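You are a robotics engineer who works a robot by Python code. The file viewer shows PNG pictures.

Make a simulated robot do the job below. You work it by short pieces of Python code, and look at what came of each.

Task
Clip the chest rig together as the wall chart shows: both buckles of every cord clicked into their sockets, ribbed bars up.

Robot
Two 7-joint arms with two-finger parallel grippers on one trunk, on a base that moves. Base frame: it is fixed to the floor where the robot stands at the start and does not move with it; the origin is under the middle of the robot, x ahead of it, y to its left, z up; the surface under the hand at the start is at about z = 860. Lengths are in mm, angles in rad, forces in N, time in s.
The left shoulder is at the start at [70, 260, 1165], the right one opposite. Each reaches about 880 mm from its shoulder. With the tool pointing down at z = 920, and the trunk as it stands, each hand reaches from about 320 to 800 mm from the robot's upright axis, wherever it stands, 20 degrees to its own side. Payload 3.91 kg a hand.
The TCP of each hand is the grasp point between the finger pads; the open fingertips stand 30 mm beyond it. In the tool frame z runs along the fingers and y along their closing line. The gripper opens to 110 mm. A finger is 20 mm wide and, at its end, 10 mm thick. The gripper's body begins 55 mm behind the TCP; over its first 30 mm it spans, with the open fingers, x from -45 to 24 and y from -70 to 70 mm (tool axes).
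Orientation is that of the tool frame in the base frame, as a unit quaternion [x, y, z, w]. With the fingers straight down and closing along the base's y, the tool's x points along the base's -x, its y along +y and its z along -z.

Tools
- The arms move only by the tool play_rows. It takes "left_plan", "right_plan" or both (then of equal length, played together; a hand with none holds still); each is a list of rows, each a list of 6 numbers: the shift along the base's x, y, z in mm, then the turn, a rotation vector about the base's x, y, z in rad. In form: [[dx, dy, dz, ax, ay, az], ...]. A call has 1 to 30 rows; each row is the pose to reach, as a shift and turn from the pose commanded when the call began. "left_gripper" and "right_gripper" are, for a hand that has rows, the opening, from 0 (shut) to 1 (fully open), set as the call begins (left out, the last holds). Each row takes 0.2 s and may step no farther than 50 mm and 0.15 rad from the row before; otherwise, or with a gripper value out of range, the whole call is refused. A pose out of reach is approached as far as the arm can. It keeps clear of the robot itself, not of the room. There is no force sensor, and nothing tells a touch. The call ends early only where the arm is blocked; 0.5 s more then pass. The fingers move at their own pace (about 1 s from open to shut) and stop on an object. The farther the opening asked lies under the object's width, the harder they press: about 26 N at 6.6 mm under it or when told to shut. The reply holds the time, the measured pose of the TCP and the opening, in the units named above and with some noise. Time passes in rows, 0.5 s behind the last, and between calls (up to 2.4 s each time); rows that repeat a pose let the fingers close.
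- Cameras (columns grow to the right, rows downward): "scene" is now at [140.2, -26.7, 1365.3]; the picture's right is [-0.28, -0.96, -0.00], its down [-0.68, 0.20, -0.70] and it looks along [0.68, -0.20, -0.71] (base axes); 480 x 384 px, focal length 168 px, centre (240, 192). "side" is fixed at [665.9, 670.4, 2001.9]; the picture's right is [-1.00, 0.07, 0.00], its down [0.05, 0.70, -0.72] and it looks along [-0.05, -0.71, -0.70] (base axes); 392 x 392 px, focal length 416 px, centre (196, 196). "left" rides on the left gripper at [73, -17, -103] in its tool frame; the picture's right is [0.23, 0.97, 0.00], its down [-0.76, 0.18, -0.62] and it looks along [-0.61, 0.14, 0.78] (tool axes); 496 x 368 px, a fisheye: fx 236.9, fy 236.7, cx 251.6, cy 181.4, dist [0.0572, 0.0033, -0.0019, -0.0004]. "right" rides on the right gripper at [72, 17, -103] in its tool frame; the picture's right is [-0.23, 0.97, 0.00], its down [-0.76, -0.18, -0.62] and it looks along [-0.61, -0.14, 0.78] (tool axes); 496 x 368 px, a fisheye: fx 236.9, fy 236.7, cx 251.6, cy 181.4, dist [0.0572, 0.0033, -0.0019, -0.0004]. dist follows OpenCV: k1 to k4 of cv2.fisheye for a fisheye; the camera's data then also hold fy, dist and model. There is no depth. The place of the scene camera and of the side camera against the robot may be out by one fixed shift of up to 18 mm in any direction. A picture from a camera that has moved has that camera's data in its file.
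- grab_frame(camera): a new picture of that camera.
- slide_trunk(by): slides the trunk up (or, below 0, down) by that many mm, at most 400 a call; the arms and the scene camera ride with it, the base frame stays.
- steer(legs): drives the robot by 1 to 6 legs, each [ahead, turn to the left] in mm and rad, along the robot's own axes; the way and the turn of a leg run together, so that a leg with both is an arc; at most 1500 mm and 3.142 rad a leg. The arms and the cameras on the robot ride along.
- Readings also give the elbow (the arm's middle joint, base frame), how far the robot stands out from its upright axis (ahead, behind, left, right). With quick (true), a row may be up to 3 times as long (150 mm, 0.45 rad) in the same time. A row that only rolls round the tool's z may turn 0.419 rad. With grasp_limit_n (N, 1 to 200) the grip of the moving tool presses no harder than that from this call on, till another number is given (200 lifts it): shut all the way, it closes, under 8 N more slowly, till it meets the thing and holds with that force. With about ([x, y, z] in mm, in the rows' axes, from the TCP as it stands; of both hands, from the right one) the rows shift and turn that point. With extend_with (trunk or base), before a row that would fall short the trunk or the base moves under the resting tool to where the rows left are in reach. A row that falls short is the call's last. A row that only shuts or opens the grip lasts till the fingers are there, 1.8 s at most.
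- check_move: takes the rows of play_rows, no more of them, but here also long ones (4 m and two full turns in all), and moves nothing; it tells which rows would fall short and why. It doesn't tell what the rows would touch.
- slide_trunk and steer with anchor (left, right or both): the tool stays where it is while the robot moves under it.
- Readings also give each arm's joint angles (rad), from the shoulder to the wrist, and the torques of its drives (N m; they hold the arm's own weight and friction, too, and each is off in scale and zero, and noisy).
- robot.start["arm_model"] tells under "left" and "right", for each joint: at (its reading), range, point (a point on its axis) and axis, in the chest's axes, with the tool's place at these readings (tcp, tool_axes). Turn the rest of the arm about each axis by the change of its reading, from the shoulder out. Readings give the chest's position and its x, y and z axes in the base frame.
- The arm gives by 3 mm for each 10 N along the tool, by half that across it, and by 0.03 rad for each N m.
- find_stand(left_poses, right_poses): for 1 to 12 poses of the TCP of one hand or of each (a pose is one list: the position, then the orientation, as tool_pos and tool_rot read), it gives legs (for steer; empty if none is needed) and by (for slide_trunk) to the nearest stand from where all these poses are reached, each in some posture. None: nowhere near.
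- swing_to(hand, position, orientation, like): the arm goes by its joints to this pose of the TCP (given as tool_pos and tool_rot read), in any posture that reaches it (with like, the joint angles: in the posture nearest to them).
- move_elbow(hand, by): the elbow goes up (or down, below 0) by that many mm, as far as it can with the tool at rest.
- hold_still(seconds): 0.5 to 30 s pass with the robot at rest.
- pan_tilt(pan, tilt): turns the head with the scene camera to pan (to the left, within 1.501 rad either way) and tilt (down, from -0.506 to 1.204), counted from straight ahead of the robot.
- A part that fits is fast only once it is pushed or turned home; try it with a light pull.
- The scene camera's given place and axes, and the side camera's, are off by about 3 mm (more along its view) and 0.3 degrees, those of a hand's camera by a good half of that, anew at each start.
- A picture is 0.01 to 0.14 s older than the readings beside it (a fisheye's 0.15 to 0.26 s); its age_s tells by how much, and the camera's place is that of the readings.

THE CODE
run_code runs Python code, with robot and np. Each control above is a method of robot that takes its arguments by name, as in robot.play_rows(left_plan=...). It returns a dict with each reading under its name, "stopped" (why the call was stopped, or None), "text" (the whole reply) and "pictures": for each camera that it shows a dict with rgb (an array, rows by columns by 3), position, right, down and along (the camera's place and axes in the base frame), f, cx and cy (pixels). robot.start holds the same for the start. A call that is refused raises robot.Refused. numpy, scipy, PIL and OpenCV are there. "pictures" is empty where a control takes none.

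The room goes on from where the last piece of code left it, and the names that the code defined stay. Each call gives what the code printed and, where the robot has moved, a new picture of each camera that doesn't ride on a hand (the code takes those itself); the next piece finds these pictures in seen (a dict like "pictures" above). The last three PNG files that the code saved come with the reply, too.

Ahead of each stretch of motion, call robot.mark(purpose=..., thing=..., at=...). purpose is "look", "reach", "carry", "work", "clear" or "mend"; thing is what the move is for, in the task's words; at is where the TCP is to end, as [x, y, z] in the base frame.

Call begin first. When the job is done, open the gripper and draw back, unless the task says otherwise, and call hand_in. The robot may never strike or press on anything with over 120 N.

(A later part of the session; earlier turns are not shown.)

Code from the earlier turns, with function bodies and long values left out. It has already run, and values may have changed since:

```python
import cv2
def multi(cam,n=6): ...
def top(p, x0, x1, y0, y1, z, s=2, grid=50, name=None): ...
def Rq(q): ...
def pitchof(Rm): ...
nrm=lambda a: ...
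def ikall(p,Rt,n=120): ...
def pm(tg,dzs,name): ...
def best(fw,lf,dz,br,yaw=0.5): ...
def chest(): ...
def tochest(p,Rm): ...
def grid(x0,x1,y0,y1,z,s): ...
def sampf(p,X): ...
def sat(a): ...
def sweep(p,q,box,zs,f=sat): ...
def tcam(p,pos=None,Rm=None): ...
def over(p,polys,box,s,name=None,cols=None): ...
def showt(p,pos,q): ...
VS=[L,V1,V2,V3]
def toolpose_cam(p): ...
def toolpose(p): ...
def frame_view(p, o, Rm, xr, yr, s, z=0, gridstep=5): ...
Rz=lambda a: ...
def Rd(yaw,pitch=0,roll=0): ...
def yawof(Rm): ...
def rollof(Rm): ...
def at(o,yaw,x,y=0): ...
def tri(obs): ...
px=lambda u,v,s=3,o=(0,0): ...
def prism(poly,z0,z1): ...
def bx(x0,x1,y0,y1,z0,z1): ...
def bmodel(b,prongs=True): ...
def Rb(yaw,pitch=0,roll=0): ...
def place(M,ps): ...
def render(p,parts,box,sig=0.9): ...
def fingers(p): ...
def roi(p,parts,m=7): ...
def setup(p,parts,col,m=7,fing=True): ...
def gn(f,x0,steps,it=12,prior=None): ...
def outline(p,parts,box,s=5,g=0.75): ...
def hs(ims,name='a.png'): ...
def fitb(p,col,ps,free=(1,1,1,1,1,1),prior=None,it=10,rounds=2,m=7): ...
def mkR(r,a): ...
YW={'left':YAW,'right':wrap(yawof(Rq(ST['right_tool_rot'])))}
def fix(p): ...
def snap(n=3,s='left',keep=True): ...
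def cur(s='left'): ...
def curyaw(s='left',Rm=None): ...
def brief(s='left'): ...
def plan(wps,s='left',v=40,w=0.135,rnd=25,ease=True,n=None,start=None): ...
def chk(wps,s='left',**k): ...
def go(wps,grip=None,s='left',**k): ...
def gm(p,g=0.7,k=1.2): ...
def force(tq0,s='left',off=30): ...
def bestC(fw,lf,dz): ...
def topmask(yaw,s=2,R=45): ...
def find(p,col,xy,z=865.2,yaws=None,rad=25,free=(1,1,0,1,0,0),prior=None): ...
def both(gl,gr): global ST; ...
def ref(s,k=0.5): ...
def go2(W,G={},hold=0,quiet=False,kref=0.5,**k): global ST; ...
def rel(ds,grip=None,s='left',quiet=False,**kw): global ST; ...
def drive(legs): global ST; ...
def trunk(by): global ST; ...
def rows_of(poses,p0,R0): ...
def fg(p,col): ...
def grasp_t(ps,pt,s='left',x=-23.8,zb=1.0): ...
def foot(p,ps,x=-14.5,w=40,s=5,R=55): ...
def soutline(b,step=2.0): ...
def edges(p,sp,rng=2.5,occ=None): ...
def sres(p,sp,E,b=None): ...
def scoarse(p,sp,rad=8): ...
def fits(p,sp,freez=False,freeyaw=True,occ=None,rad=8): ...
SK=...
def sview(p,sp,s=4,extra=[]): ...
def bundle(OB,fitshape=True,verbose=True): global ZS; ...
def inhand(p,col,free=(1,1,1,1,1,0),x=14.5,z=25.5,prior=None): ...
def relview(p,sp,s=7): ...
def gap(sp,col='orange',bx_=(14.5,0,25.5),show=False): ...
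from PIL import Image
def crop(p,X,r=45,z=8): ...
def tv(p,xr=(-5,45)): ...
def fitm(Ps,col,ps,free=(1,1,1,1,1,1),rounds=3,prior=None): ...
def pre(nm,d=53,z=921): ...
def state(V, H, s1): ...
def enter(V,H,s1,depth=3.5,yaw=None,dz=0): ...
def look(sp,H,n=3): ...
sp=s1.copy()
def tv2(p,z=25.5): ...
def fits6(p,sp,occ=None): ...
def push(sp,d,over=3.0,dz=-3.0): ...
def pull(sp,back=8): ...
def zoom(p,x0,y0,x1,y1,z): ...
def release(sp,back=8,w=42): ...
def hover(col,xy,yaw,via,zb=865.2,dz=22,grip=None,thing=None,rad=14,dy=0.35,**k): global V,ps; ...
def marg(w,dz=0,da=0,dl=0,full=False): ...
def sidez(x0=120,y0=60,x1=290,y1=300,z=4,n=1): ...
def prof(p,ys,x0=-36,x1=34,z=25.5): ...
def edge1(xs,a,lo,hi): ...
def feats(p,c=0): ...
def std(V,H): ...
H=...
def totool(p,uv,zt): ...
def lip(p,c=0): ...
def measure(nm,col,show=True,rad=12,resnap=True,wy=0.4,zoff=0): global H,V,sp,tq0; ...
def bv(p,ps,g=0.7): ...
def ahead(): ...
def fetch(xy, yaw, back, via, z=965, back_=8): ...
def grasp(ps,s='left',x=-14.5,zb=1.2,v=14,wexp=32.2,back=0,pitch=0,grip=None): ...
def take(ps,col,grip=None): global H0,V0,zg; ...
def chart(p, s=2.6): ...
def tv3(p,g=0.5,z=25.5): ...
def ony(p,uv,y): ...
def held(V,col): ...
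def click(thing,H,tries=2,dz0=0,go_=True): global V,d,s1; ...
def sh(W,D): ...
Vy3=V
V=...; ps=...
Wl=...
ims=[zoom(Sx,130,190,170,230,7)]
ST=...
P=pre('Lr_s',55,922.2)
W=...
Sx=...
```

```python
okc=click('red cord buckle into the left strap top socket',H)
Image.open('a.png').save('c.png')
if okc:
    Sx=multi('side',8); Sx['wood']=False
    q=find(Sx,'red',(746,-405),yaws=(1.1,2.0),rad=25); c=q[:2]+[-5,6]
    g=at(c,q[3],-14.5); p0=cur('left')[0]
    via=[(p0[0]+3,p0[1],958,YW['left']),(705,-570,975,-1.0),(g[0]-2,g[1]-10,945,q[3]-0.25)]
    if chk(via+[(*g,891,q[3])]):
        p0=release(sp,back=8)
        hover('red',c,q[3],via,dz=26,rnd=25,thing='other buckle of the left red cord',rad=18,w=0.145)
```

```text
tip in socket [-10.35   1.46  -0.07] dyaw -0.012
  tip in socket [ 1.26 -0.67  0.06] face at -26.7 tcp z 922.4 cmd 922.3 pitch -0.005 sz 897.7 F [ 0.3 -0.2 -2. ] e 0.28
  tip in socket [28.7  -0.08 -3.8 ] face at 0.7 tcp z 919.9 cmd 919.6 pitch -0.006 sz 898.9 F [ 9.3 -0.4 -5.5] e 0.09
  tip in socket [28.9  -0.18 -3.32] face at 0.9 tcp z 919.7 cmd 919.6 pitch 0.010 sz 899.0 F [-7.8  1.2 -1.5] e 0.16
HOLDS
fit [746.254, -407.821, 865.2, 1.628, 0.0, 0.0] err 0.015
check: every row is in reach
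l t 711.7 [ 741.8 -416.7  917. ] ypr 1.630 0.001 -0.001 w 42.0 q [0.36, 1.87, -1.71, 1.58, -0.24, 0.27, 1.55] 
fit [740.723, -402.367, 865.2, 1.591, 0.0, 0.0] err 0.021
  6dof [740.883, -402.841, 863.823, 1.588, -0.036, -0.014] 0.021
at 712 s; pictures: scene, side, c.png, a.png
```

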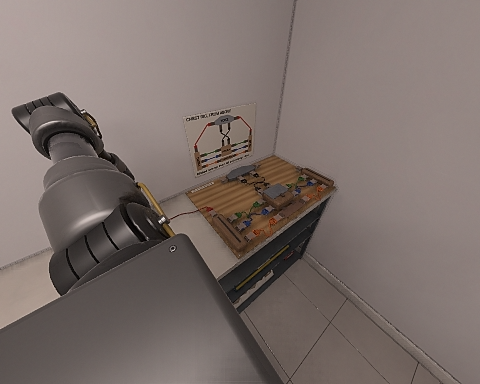

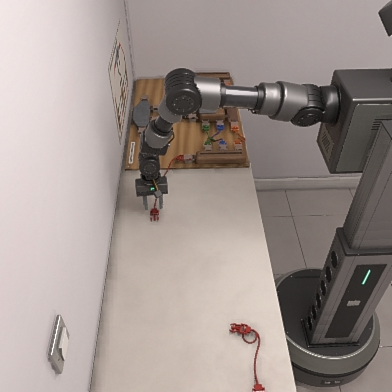

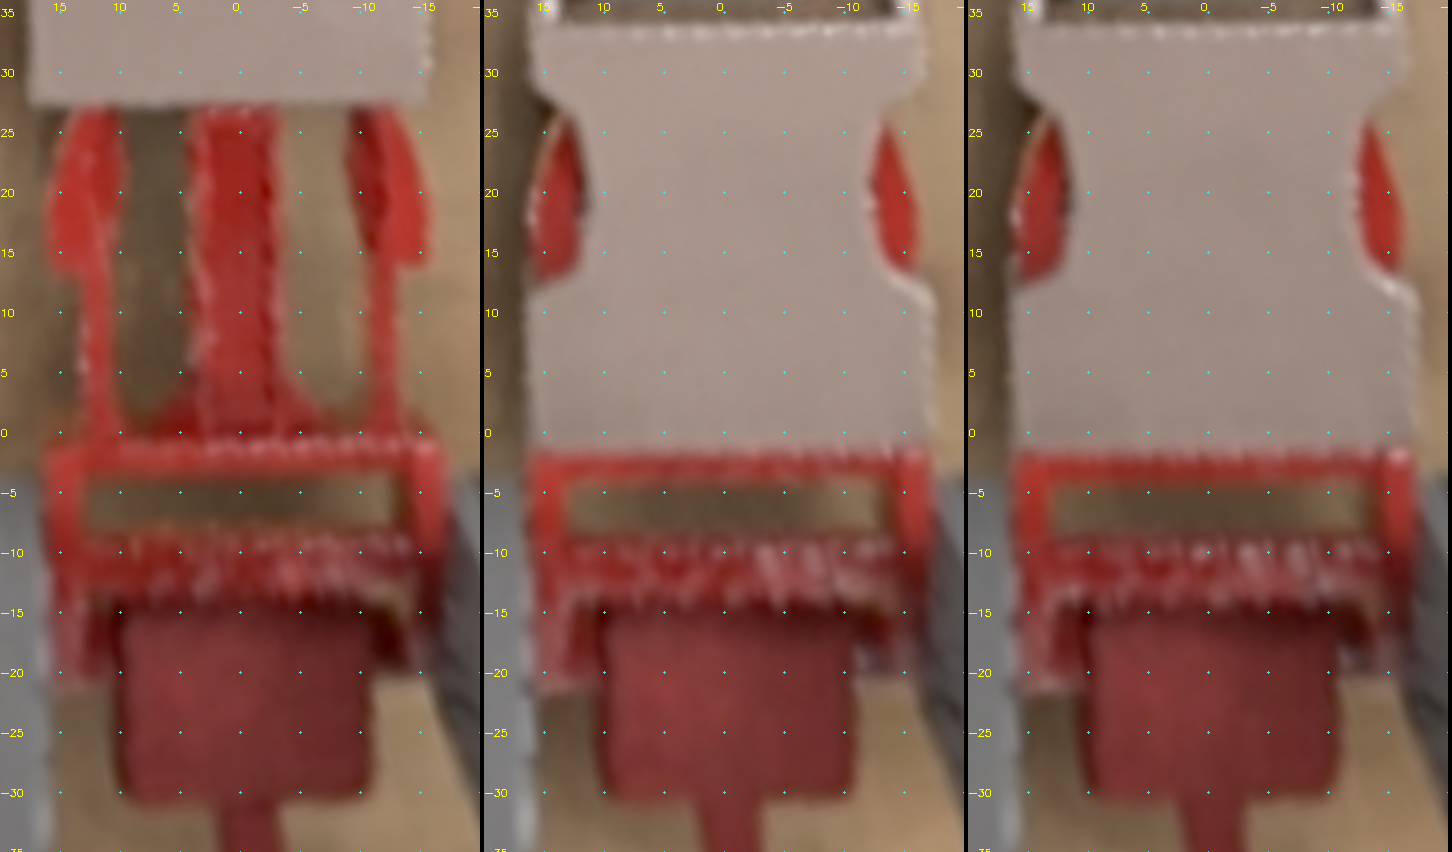

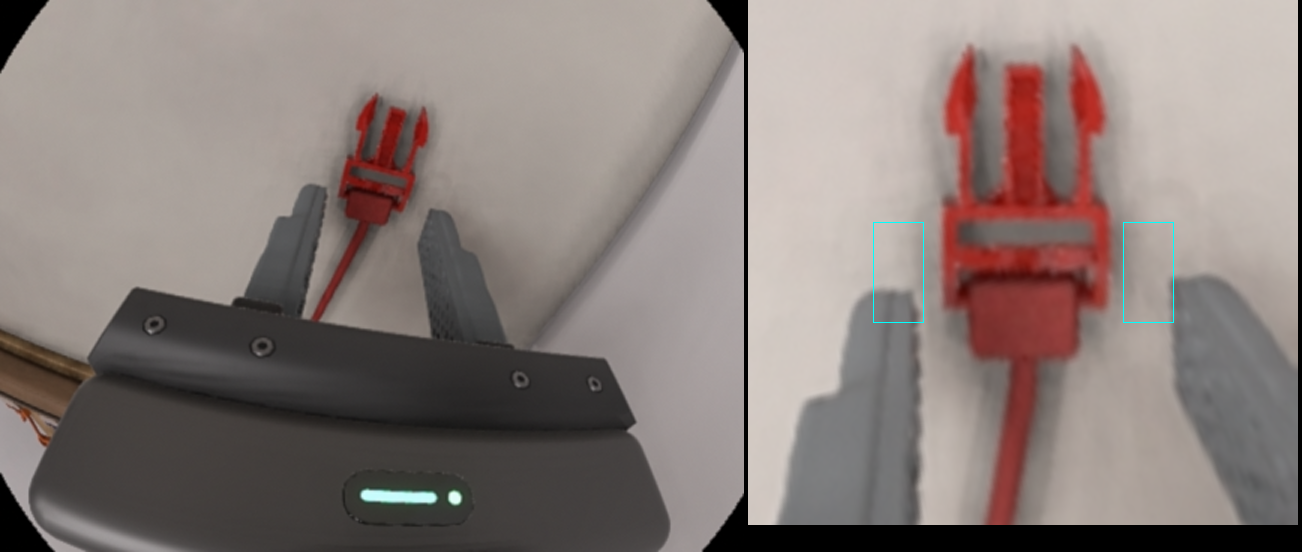

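```python
Vw=V
take(ps,'red')
g=cur('left')[0]; by=ST['robot x, y, heading'][1]; D=by+612
P=pre('Lr_y',55,922.3); P=(*P[:3],-1.601); print(P)
robot.mark(purpose='carry',thing='other buckle of the left red cord',at=list(P[:3]))
W1=[(g[0],g[1]-8,945,1.5),(752,-450,1020,0.2),(765,-480,1030,-1.0),(785,-500,1020,-1.6)]
W2=[(P[0]-4,P[1]+8,945,P[3]),P]
if chk(W1+sh(W2+[(*at(P,P[3],47),919,P[3])],D)):
    go(W1,v=30,rnd=35,w=0.145)
    drive([[D,0.0]]); brief()
    b=np.array(ST['robot x, y, heading'][:2]); lf=np.array([-ahead()[1],ahead()[0]])
    print(ST['stands out'],'hand beyond TCP',ST['stands out'][2]-(cur('left')[0][:2]-b)@lf)
    V=snap(4); V['wood']=True
    hs([top(gm(Vw),800,960,-560,-300,860,s=2.5,grid=20),top(gm(Vy3),800,960,-960,-700,860,s=2.5,grid=20)],'c.png')
    hs([top(gm(V),740,960,-960,-700,860,s=2.5,grid=20),sidez(110,60,220,190,5)])
```

```text
l t 713.8 [ 742.1 -417.3  892.3] ypr 1.590 0.001 -0.000 w 32.3 q [0.36, 1.8, -1.74, 1.53, -0.2, 0.26, 1.53] 
  held o [13.4   0.32 26.51] tip [41.38  0.44 27.65] dyaw -0.004 pitch -0.041 err 0.027
  grasp height (bench-equivalent) 892.3 cmd 891.2 [ 27.1  -4.4 -32.3  31.5  27.9]
(np.float64(796.6609494625886), np.float64(-827.5250852944479), 922.3, -1.601)
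check: every row is in reach
l t 719.3 [ 784.  -499.6 1020.3] ypr -1.598 -0.003 -0.002 w 32.4 q [-0.43, 2.09, -1.21, 1.49, 0.13, 0.54, -1.32] 
base [-10.7, -611.0, -1.602] 
l t 721.5 [ 774.9 -797.2 1020.8] ypr -1.600 -0.001 -0.001 w 32.4 q [-0.43, 2.09, -1.21, 1.49, 0.13, 0.54, -1.32] 
[421.0, 284.0, 847.0, 659.0] hand beyond TCP 55.93322241527733
at 721 s; pictures: scene, side, c.png, a.png
```

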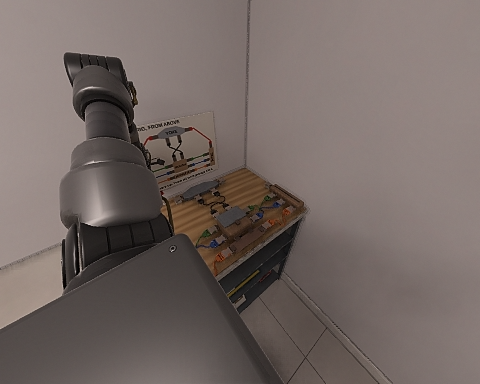

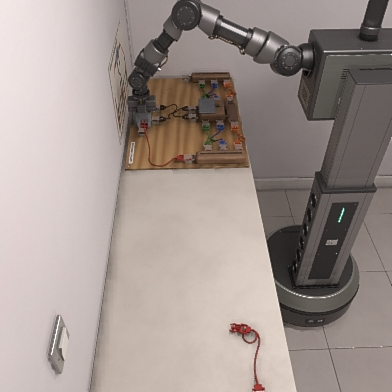

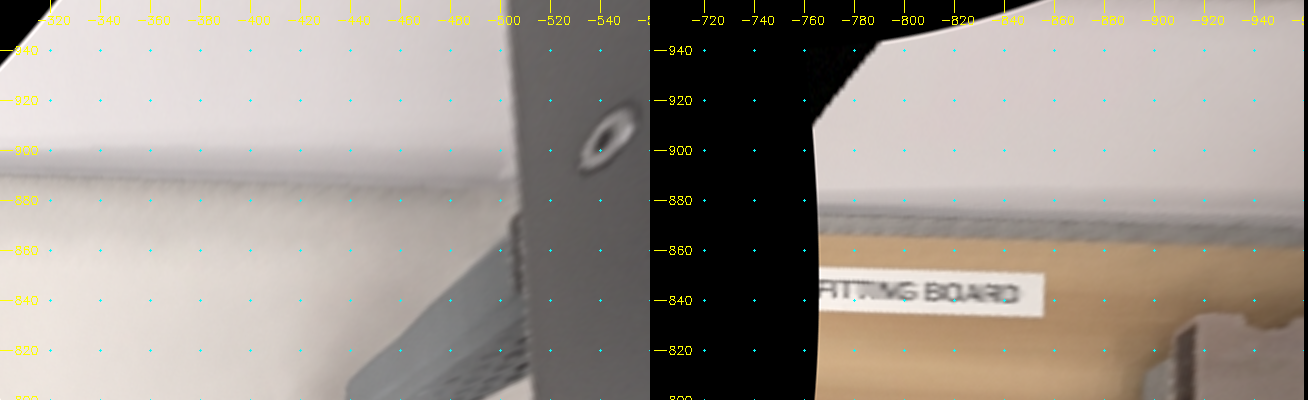

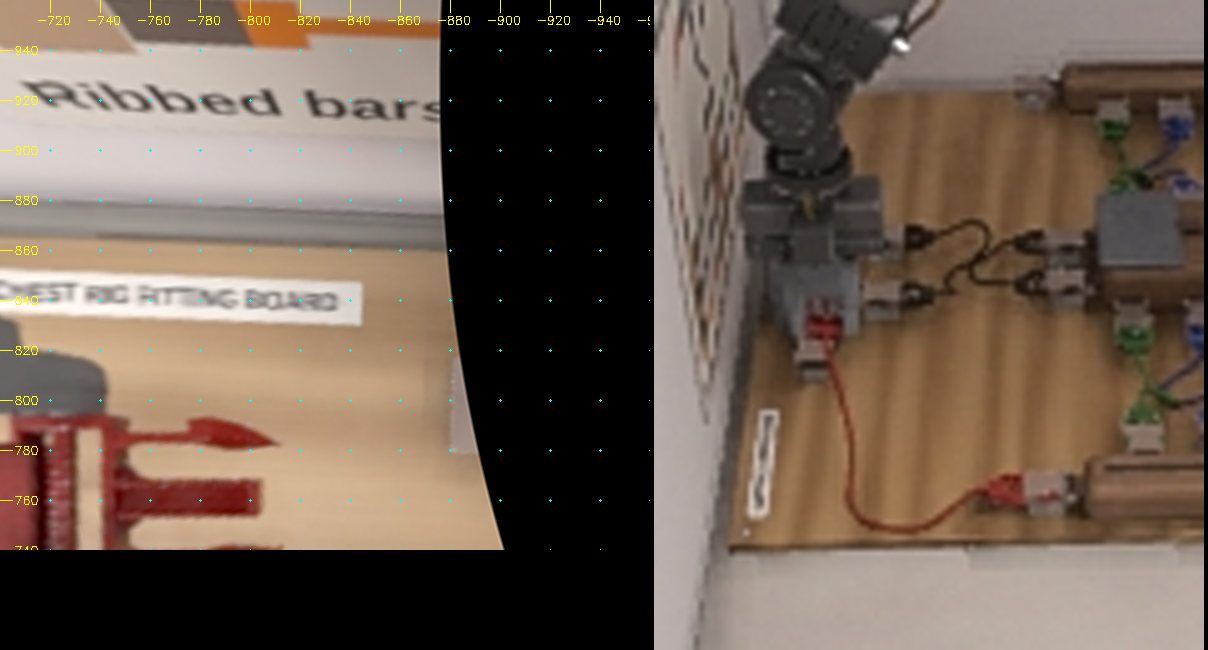

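```python
if chk(W2+[(*at(P,P[3],47),919,P[3])]):
    go(W2,v=26,rnd=25)
    ok=measure('Lr_y','red',zoff=0.2); print(ok,ST['stands out']); Vk6=V
    if ok: click('red cord buckle into the yoke end socket',H)
```

```text
check: every row is in reach
l t 723.1 [ 797.6 -830.1  922.5] ypr -1.599 -0.002 -0.002 w 32.4 q [-0.77, 1.85, -0.72, 1.21, -0.07, 0.55, -1.4] 
  held o [12.96  0.06 27.61] tip [40.92 -0.84 28.84] dyaw 0.032 pitch -0.044 err 0.059
  feats [ 26.4  -4.4 -32.3  30.8  27.9]
 socket [ 797.078 -882.626  898.322   -1.607] free z 898.7 e 0.20 n 37 tcp [ 797.6 -830.1  922.5] cmd [ 796.7 -827.5  922.3] goal 922.8 tip [-10.4  -0.1  -0.4]
True [423.0, 284.0, 870.0, 659.0]
  tip in socket [-10.44  -0.15  -0.41] dyaw -0.037
  tip in socket [-0.04 -0.56 -0.16] face at -28.0 tcp z 923.7 cmd 922.7 pitch -0.003 sz 899.2 F [ 0.  -0.1 -0.8] e 0.21
  tip in socket [29.7   0.17 -1.76] face at 1.7 tcp z 920.6 cmd 919.2 pitch -0.008 sz 897.5 F [ 7.9  0.5 -8.9] e 0.16
  tip in socket [29.72  0.13 -1.57] face at 1.7 tcp z 920.6 cmd 919.2 pitch -0.000 sz 897.7 F [-3.6  2.1 -6.7] e 0.12
HOLDS
at 727 s; pictures: scene, side, b.png, a.png
```

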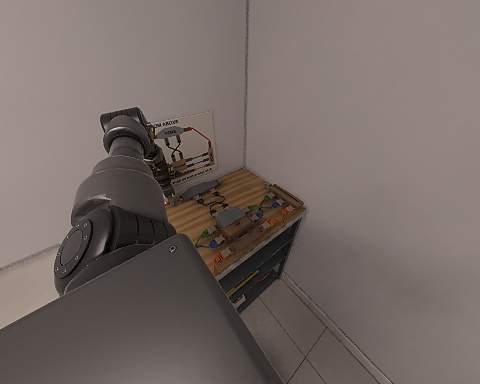

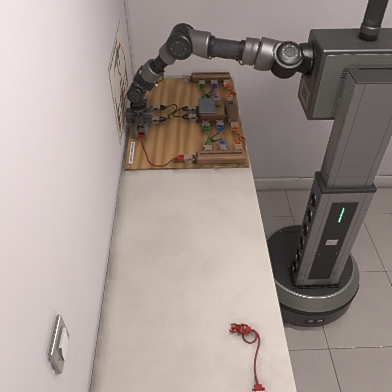

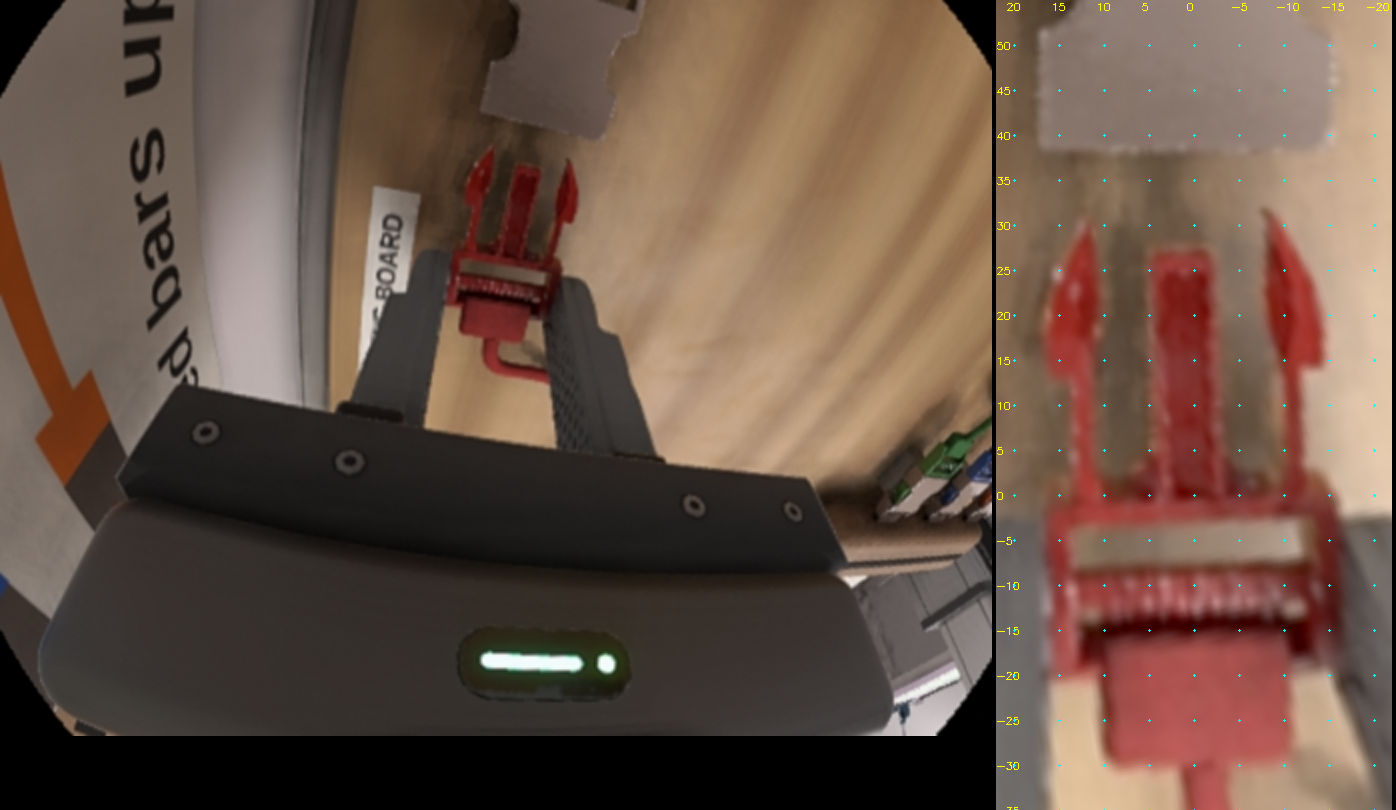

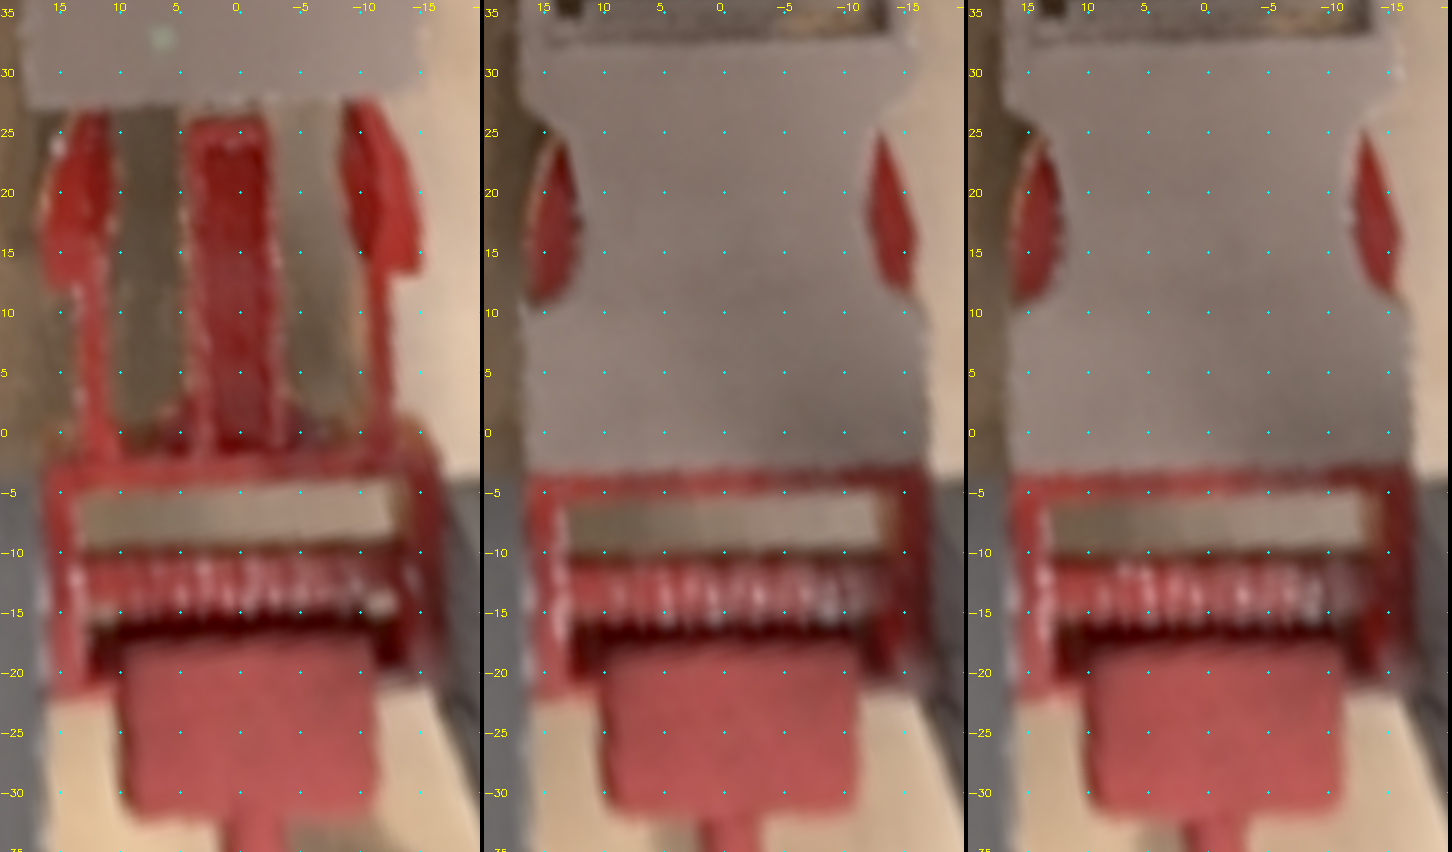

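```python
ims=[]
for i in (60,62,64,68):
    p=VS[i]; ims.append(top(gm(p),435,505,230,320,866,s=4,grid=0))
hs(ims,'b.png')
hs([top(gm(VS[63]),430,540,40,150,868,s=6,grid=20),top(gm(VS[61]),430,540,40,150,868,s=6,grid=20)])
```

```text
at 727 s; pictures: b.png, a.png
```

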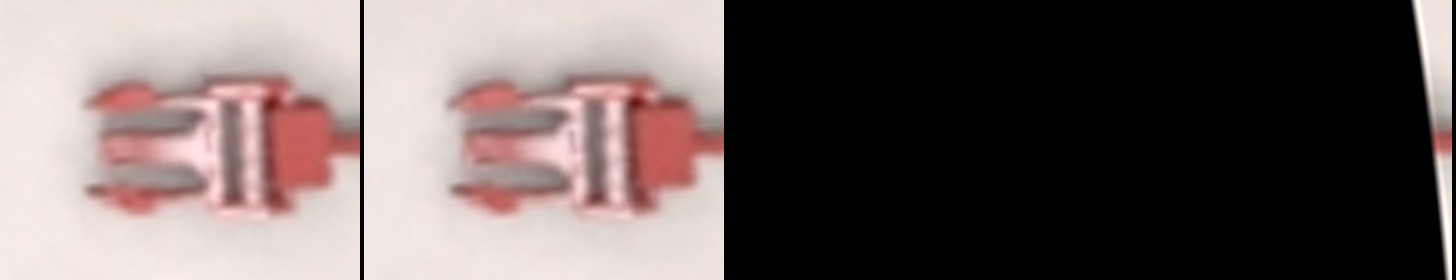

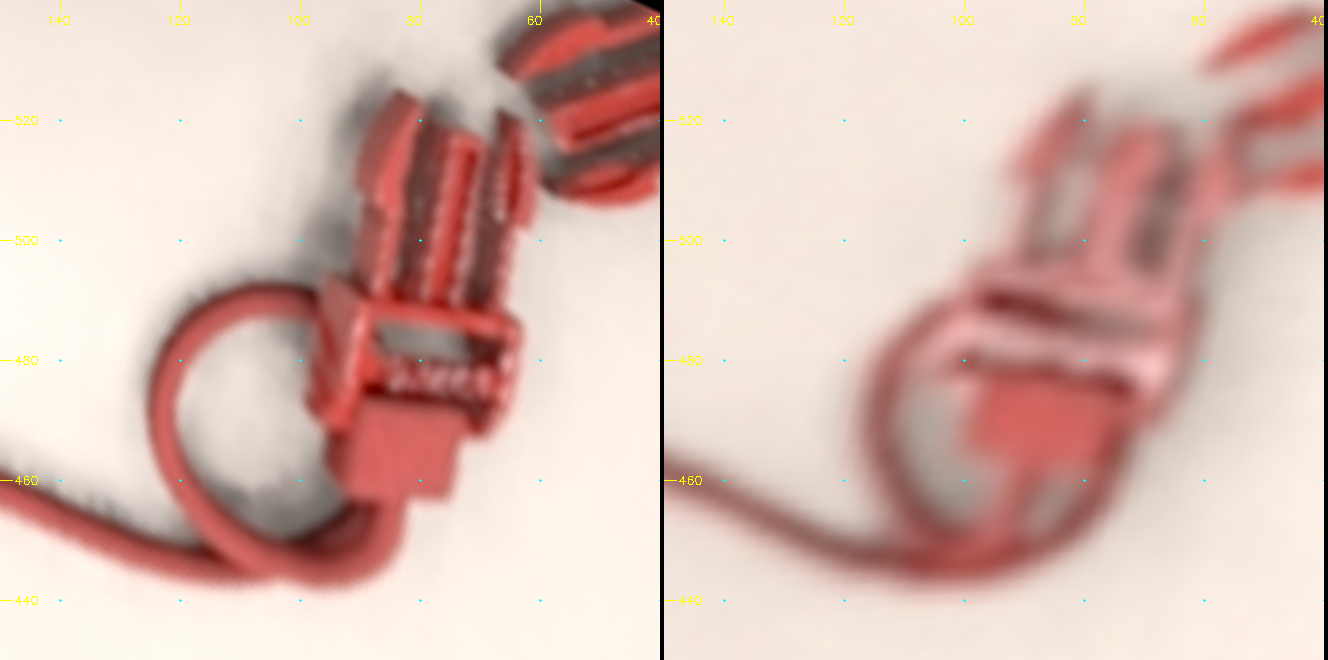

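```python
by=ST['robot x, y, heading'][1]; print(ST['robot x, y, heading'],ST['chest position'])
SK['Rr_y']=(786,-1193,1.539)
for dz in (0,50): 
    for y in (-40,0,40,600): print('pick',150+dz,y,[marg(w,dz,by-y,(y-by)*0.03) for w in [(468,253,891,1.6),(468,253,945,1.6),(560,230,1000,1.4),(700,120,1200,0.5)]])
WP=[(690,-1160,1295,-1.2),(700,-1190,1240,-1.2),(750,-1275,1130,-1.4),(745,-1330,1030,-2.2),(690,-1362,955,-3.0),(647,-1378,922,-3.17),(604,-1376,920,-3.17),(700,-1195,903,1.8),(784,-1250,922,1.54),(786,-1205,920,1.54)]
for y in (-900,-930,-960):
    for dz in (-70,-30,0,40,80): print(y,150+dz,[marg(w,dz,by-y,(y-by)*0.03) for w in WP])
```

```text
[-10.7, -611.2, -1.603] [-11.1, -613.0, 1314.4]
pick 150 -40 [0.41, 0.38, 0.27, 0.09]
pick 150 0 [0.44, 0.35, 0.23, 0.14]
pick 150 40 [0.43, 0.32, 0.16, 0.19]
pick 150 600 [-1, 0.09, 0.4, 0.3]
pick 200 -40 [0.39, 0.41, 0.33, 0.14]
pick 200 0 [0.46, 0.44, 0.33, 0.19]
pick 200 40 [0.51, 0.43, 0.32, 0.25]
pick 200 600 [-1, -1, 0.24, 0.37]
-900 80 [0.09, 0.19, 0.38, 0.34, 0.17, 0.1, 0.16, 0.72, 0.18, 0.43]
-900 120 [0.17, 0.26, 0.45, 0.24, 0.04, -1, 0.03, 0.74, -1, 0.17]
-900 150 [0.21, 0.3, 0.48, 0.14, -1, -1, -1, 0.54, -1, -1]
-900 190 [0.26, 0.37, 0.53, -1, -1, -1, -1, 0.62, -1, -1]
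-900 230 [0.31, 0.43, 0.44, -1, -1, -1, -1, -1, -1, -1]
-930 80 [0.09, 0.2, 0.4, 0.45, 0.28, 0.2, 0.25, 0.72, 0.33, 0.69]
-930 120 [0.14, 0.25, 0.45, 0.36, 0.14, 0.05, 0.1, 0.78, 0.1, 0.38]
-930 150 [0.19, 0.3, 0.49, 0.26, 0.02, -1, -1, 0.8, -1, 0.1]
-930 190 [0.25, 0.35, 0.55, 0.11, -1, -1, -1, 0.68, -1, -1]
-930 230 [0.31, 0.41, 0.6, -1, -1, -1, -1, -1, -1, -1]
-960 80 [0.07, 0.17, 0.39, 0.52, 0.41, 0.31, 0.36, 0.7, 0.55, 0.75]
-960 120 [0.14, 0.24, 0.46, 0.5, 0.26, 0.14, 0.19, 0.77, 0.27, 0.73]
-960 150 [0.17, 0.27, 0.51, 0.41, 0.13, 0.01, 0.06, 0.84, 0.02, 0.49]
-960 190 [0.23, 0.33, 0.56, 0.24, -1, -1, -1, 0.87, -1, -1]
-960 230 [0.28, 0.39, 0.61, 0.04, -1, -1, -1, 0.89, -1, -1]
at 727 s; pictures: none, as the robot has not moved
```

```python
back=611; g=at((468,268),1.6,-14.5); q=g+ahead()*back; p0=cur('left')[0]
W0=[(p0[0]-3,p0[1]+3,965,YW['left']),(735,-720,990,-1.0),(670,-500,990,0.3),(540,-380,975,1.2),(*q,945,1.6)]
chk(W0+[(*q,891,1.6)])
LIFT=[(470,250,975,1.6),(600,220,1080,1.2),(720,120,1200,0.3),(765,-40,1310,-0.7),(765,-150,1320,-1.1),(722,-232,1320,-1.2)]
chk(W0+[(*q,891,1.6)]+sh(LIFT,-back))
```

```text
check: every row is in reach
check: left hand would fall short: row 17, 18, 19, 20, 21, 22, 23, 24, 25, 30 (row 17: joint 1, 5 at its end (1 is at the shoulder); short by 58.0 mm and 0.105 rad; another posture of the arm reaches the last pose; with extend_with the robot looks for a place from which the rows are in reach)
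at 727 s; pictures: scene, side
```

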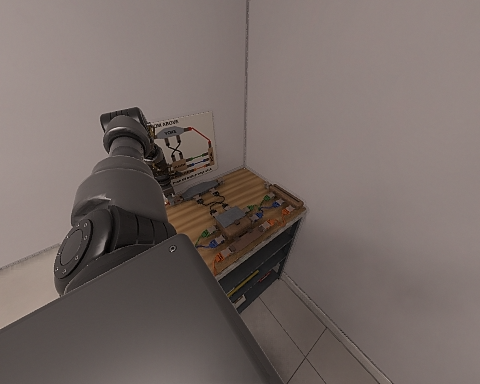

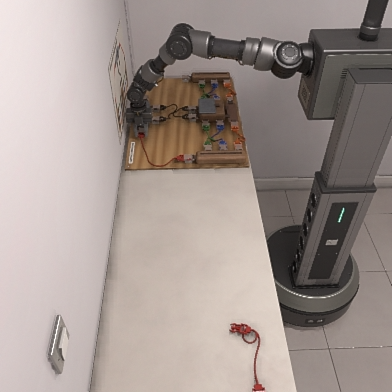

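```python
LL=[[(480,250,960,1.6),(640,190,1010,1.2),(745,40,1120,0.3),(765,-60,1250,-0.6),(765,-150,1320,-1.1),(722,-232,1320,-1.2)],
    [(480,250,950,1.6),(660,170,980,1.2),(755,0,1100,0.3),(770,-100,1230,-0.6),(765,-190,1310,-1.1),(740,-260,1310,-1.2)],
    [(480,250,950,1.6),(660,170,980,1.2),(755,0,1100,0.3),(770,-100,1230,-0.6),(765,-220,1300,-1.1),(722,-300,1300,-1.2)]]
for L_ in LL: chk(W0+[(*q,891,1.6)]+sh(L_,-back))
```

```text
check: left hand would fall short: row 20, 30 (row 20: joint 1, 5 at its end (1 is at the shoulder); short by 55.0 mm and 0.227 rad; another posture of the arm reaches the last pose; with extend_with the robot looks for a place from which the rows are in reach)
check: every row is in reach
check: left hand would fall short: row 30 (row 30: joint 2, 5 at its end (1 is at the shoulder); short by 34.0 mm and 0.035 rad; another posture of the arm reaches the last pose; with extend_with the robot looks for a place from which the rows are in reach)
at 727 s; pictures: scene, side
```

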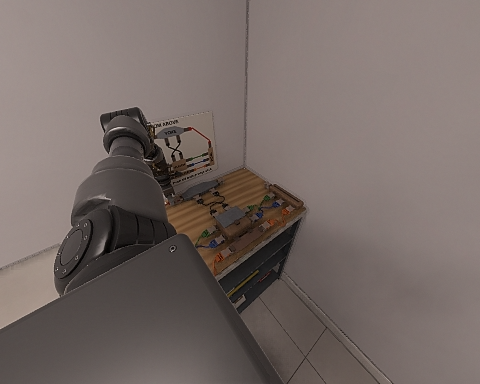

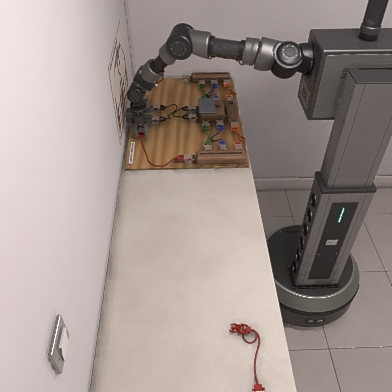

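```python
p0=release(sp,back=7)
robot.mark(purpose='reach',thing='last red cord buckle',at=[g[0],g[1],891])
go(W0,rnd=45,v=45,w=0.145); drive([[-back,0.002]]); brief()
V=snap(4); ps=find(V,'red',(468,268),yaws=(1.2,2.0),rad=18)
hs([cv2.resize(np.clip(V['rgb'],0,255).astype(np.uint8),None,fx=1.5,fy=1.5,interpolation=cv2.INTER_CUBIC),foot(V,ps)])
```

```text
l t 734.1 [ 449.5 -358.8  945.5] ypr 1.598 -0.006 0.004 w 42.5 q [-1.11, 1.17, -1.82, 1.92, 1.47, -0.22, 0.91] 
base [9.6, 4.8, -1.595] 
l t 738.0 [465.2 260.8 945.2] ypr 1.602 -0.006 0.002 w 42.5 q [-1.11, 1.17, -1.83, 1.92, 1.47, -0.22, 0.91] 
fit [469.387, 269.047, 865.2, 1.602, 0.0, 0.0] err 0.019
at 738 s; pictures: scene, side, a.png
```

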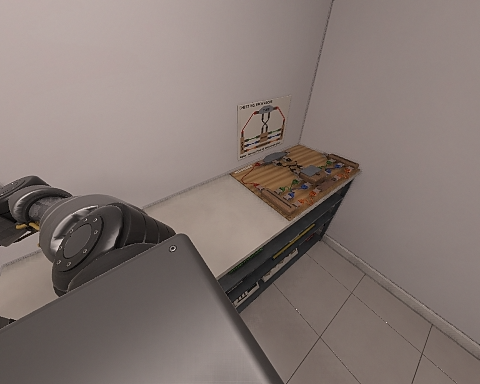

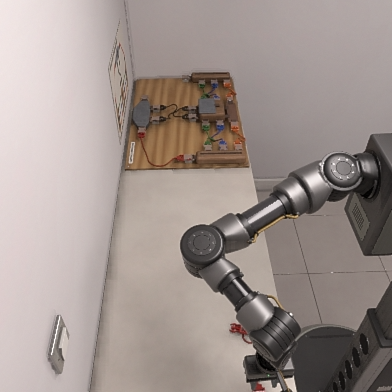

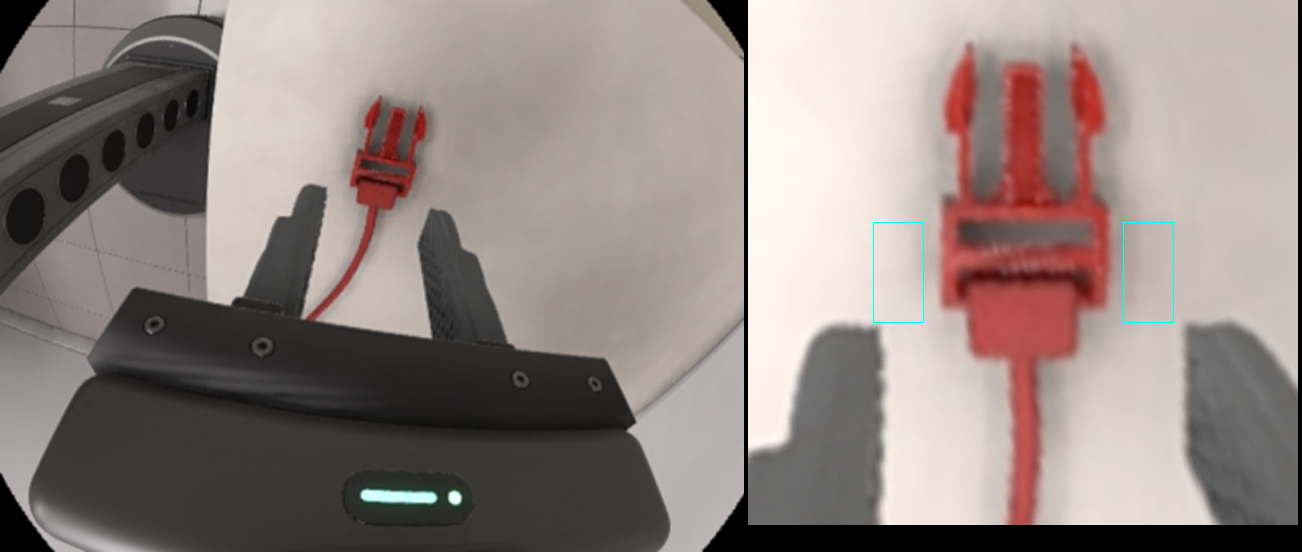

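```python
g=at(ps,ps[3],-14.5)
if chk([(*g,905,1.602),(*g,891,1.602)]):
    take(ps,'red')
    print(ST['left_elbow'])
```

```text
check: every row is in reach
l t 740.1 [470.2 253.1 890.6] ypr 1.605 0.004 0.002 w 32.0 q [-1.0, 1.16, -1.77, 1.84, 1.31, -0.3, 1.01] 
  held o [14.46  0.16 25.85] tip [42.46 -0.09 26.51] dyaw 0.009 pitch -0.024 err 0.032
  grasp height (bench-equivalent) 890.6 cmd 891.2 [ 28.1  -3.9 -31.6  32.   27.7]
[604.6, 73.0, 1220.4]
at 740 s; pictures: scene, side
```

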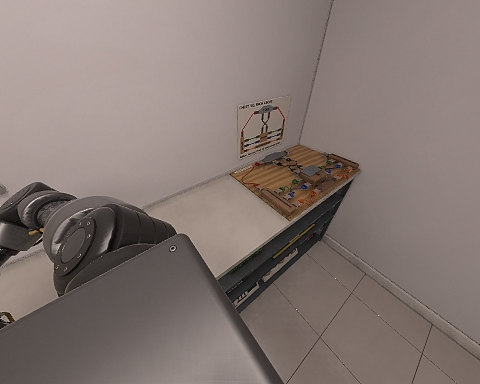

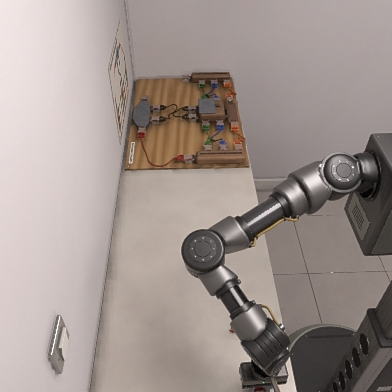

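```python
b0=np.array(ST['robot x, y, heading']); print(b0)
def relw(W,bt,dz):
    # world poses at the stand bt (x,y,heading) with the trunk dz higher -> the same arm poses at the present stand
    a=b0[2]-bt[2]; out=[]
    for w in W: xy=b0[:2]+Rz(a)[:2,:2]@(np.array(w[:2])-bt[:2]); out.append((*xy,w[2]-dz,w[3]+a))
    return out
BT=np.array([-16,-930,-1.603])
LAY=[(716,-1200,1238,-1.2),(750,-1278,1135,-1.4),(745,-1330,1035,-2.2),(690,-1362,955,-3.0),(647,-1378,922,-3.174),(601,-1376,920,-3.174)]
for up,dn in ((0,55),(40,60),(80,65)):
    LIFT=[(480,250,950,1.6),(660,170,980,1.2),(755,0,1100-up/3,0.3),(770,-100,1230-up,-0.6),(765,-190,1310-up,-1.1)]+relw([(712,-1178,1255+dn,-1.2)],BT,up)
    print(up,dn,np.round(LIFT[-1],2),end=' '); chk(LIFT); chk(LIFT+relw(LAY,BT,up-dn))
```

```text
[ 9.6    4.8   -1.595]
0 55 [ 7.3956e+02 -2.3737e+02  1.3100e+03 -1.1900e+00] check: every row is in reach
check: every row is in reach
40 60 [ 7.3956e+02 -2.3737e+02  1.2750e+03 -1.1900e+00] check: every row is in reach
check: every row is in reach
80 65 [ 7.3956e+02 -2.3737e+02  1.2400e+03 -1.1900e+00] check: every row is in reach
check: left hand would fall short: row 28, 29, 30 (row 28: joint 1 at its end (1 is at the shoulder); short by 5.0 mm and 0.017 rad; another posture of the arm reaches the last pose; with extend_with the robot looks for a place from which the rows are in reach)
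at 740 s; pictures: scene, side
```

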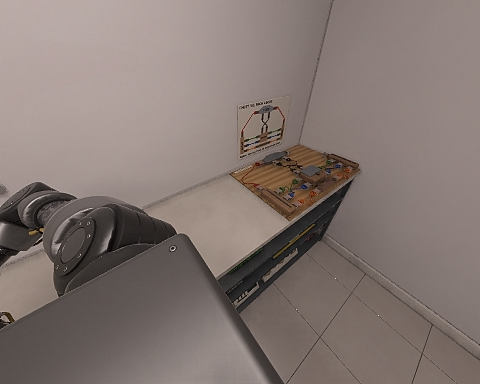

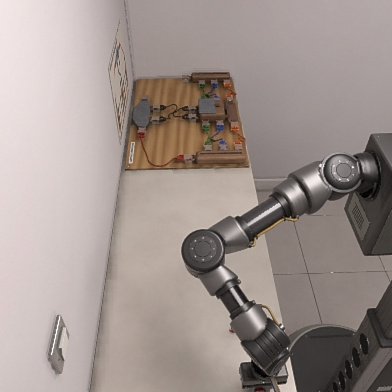

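```python
up,dn=0,55
LIFT=[(480,250,950,1.6),(660,170,980,1.2),(755,0,1100,0.3),(770,-100,1230,-0.6),(765,-190,1310,-1.1)]+relw([(712,-1178,1255+dn,-1.2)],BT,0)
robot.mark(purpose='carry',thing='right red cord',at=[647,-1378,922])
go(LIFT,v=28,rnd=50)
Sx=multi('side',1); hs([zoom(Sx,100,90,290,392,3.5)])
```

```text
l t 747.5 [ 742. -237. 1311.] ypr -1.193 0.003 0.005 w 32.2 q [-0.66, 2.56, -1.85, 1.33, 1.46, 0.77, -0.09]
at 748 s; pictures: scene, side, a.png
```

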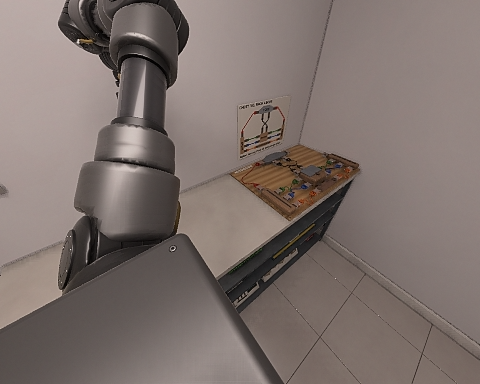

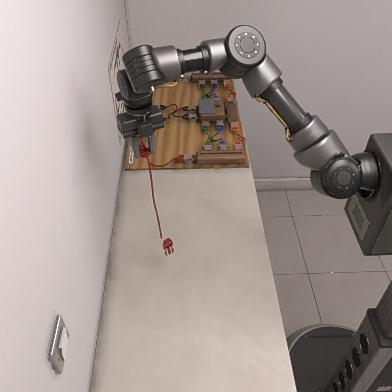

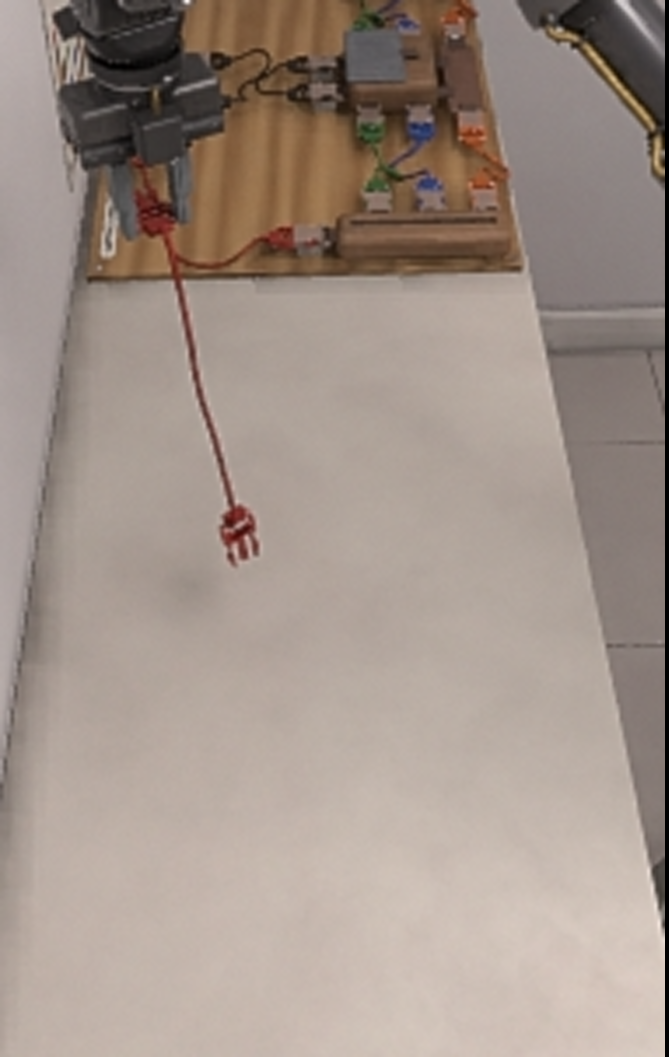

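```python
print(ST['stands out'])
drive([[938,-0.008]]); brief(); print(ST['stands out'])
Sx=multi('side',1); Cx=multi('scene',1); hs([zoom(Sx,110,0,240,150,6),zoom(Cx,120,90,300,270,5)])
```

```text
[423.0, 284.0, 810.0, 659.0]
base [-18.3, -932.3, -1.597] 
l t 755.6 [  716.9 -1173.8  1311.2] ypr -1.194 0.000 0.003 w 32.2 q [-0.66, 2.56, -1.85, 1.33, 1.46, 0.77, -0.09] 
[422.0, 284.0, 810.0, 659.0]
at 756 s; pictures: scene, side, a.png
```

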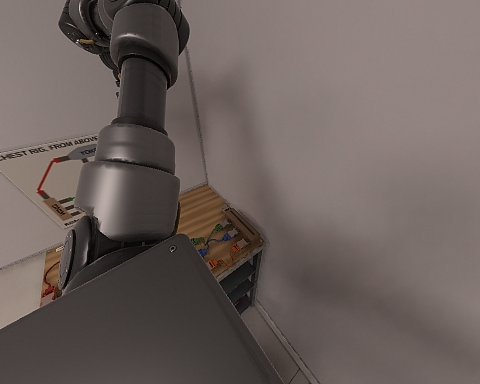

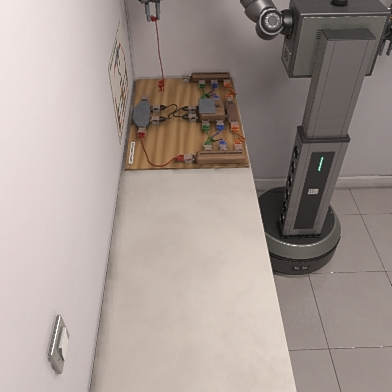

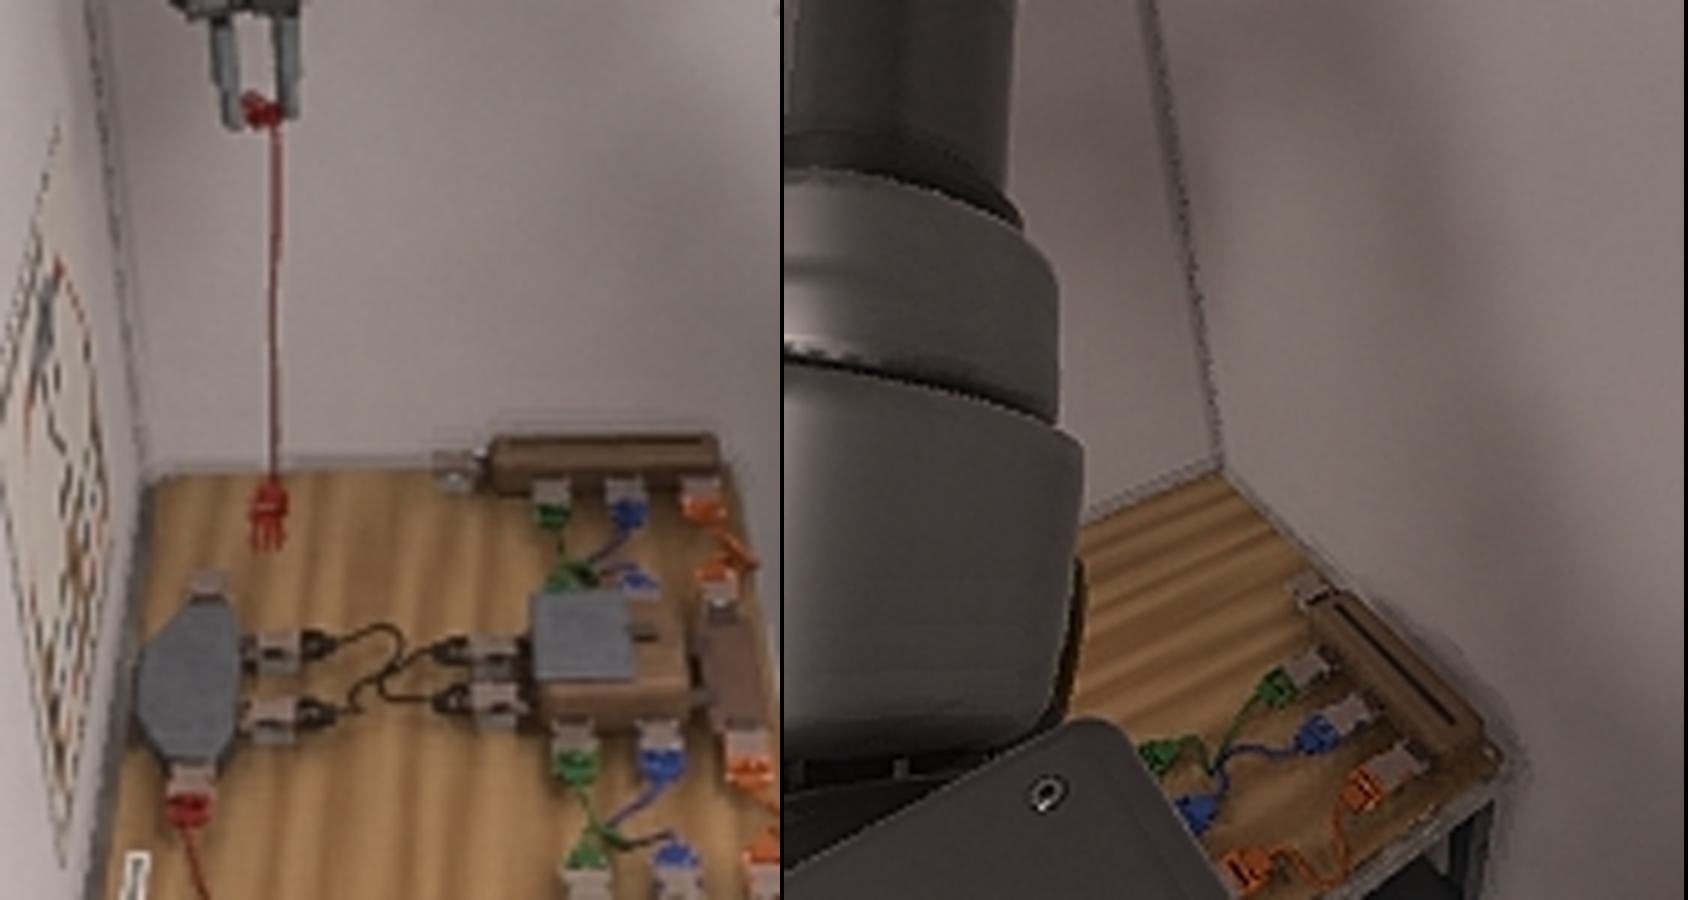

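```python
iv=[i for i,p in enumerate(VS) if 'tcp' in p and p['tcp'][1]<-1195 and p['tcp'][0]<375]
print([(i,VS[i]['tcp'].round(0).tolist(),round(yawof(VS[i]['R']),2)) for i in iv])
ims=[top(gm(VS[i]),-100,300,-1480,-1360,100,s=2.5,grid=20) for i in (iv[0],iv[-2],iv[-1])]
ims+=[top(gm(VS[iv[0]]),-100,300,-1480,-1360,0,s=2.5,grid=20)]
hs(ims)
p=VS[iv[-2]]; Image.fromarray(gm(p)['rgb'].astype(np.uint8) if isinstance(gm(p),dict) else gm(p)).resize((992,736)).save('b.png')
```

```text
[(125, [360.0, -1234.0, 922.0], np.float64(-1.6)), (126, [359.0, -1245.0, 925.0], np.float64(-1.62)), (127, [359.0, -1246.0, 925.0], np.float64(-1.62)), (128, [358.0, -1248.0, 921.0], np.float64(-1.62)), (129, [358.0, -1275.0, 919.0], np.float64(-1.62)), (130, [358.0, -1275.0, 919.0], np.float64(-1.62)), (134, [361.0, -1210.0, 922.0], np.float64(1.53)), (135, [361.0, -1198.0, 921.0], np.float64(1.56))]
at 756 s; pictures: a.png, b.png
```

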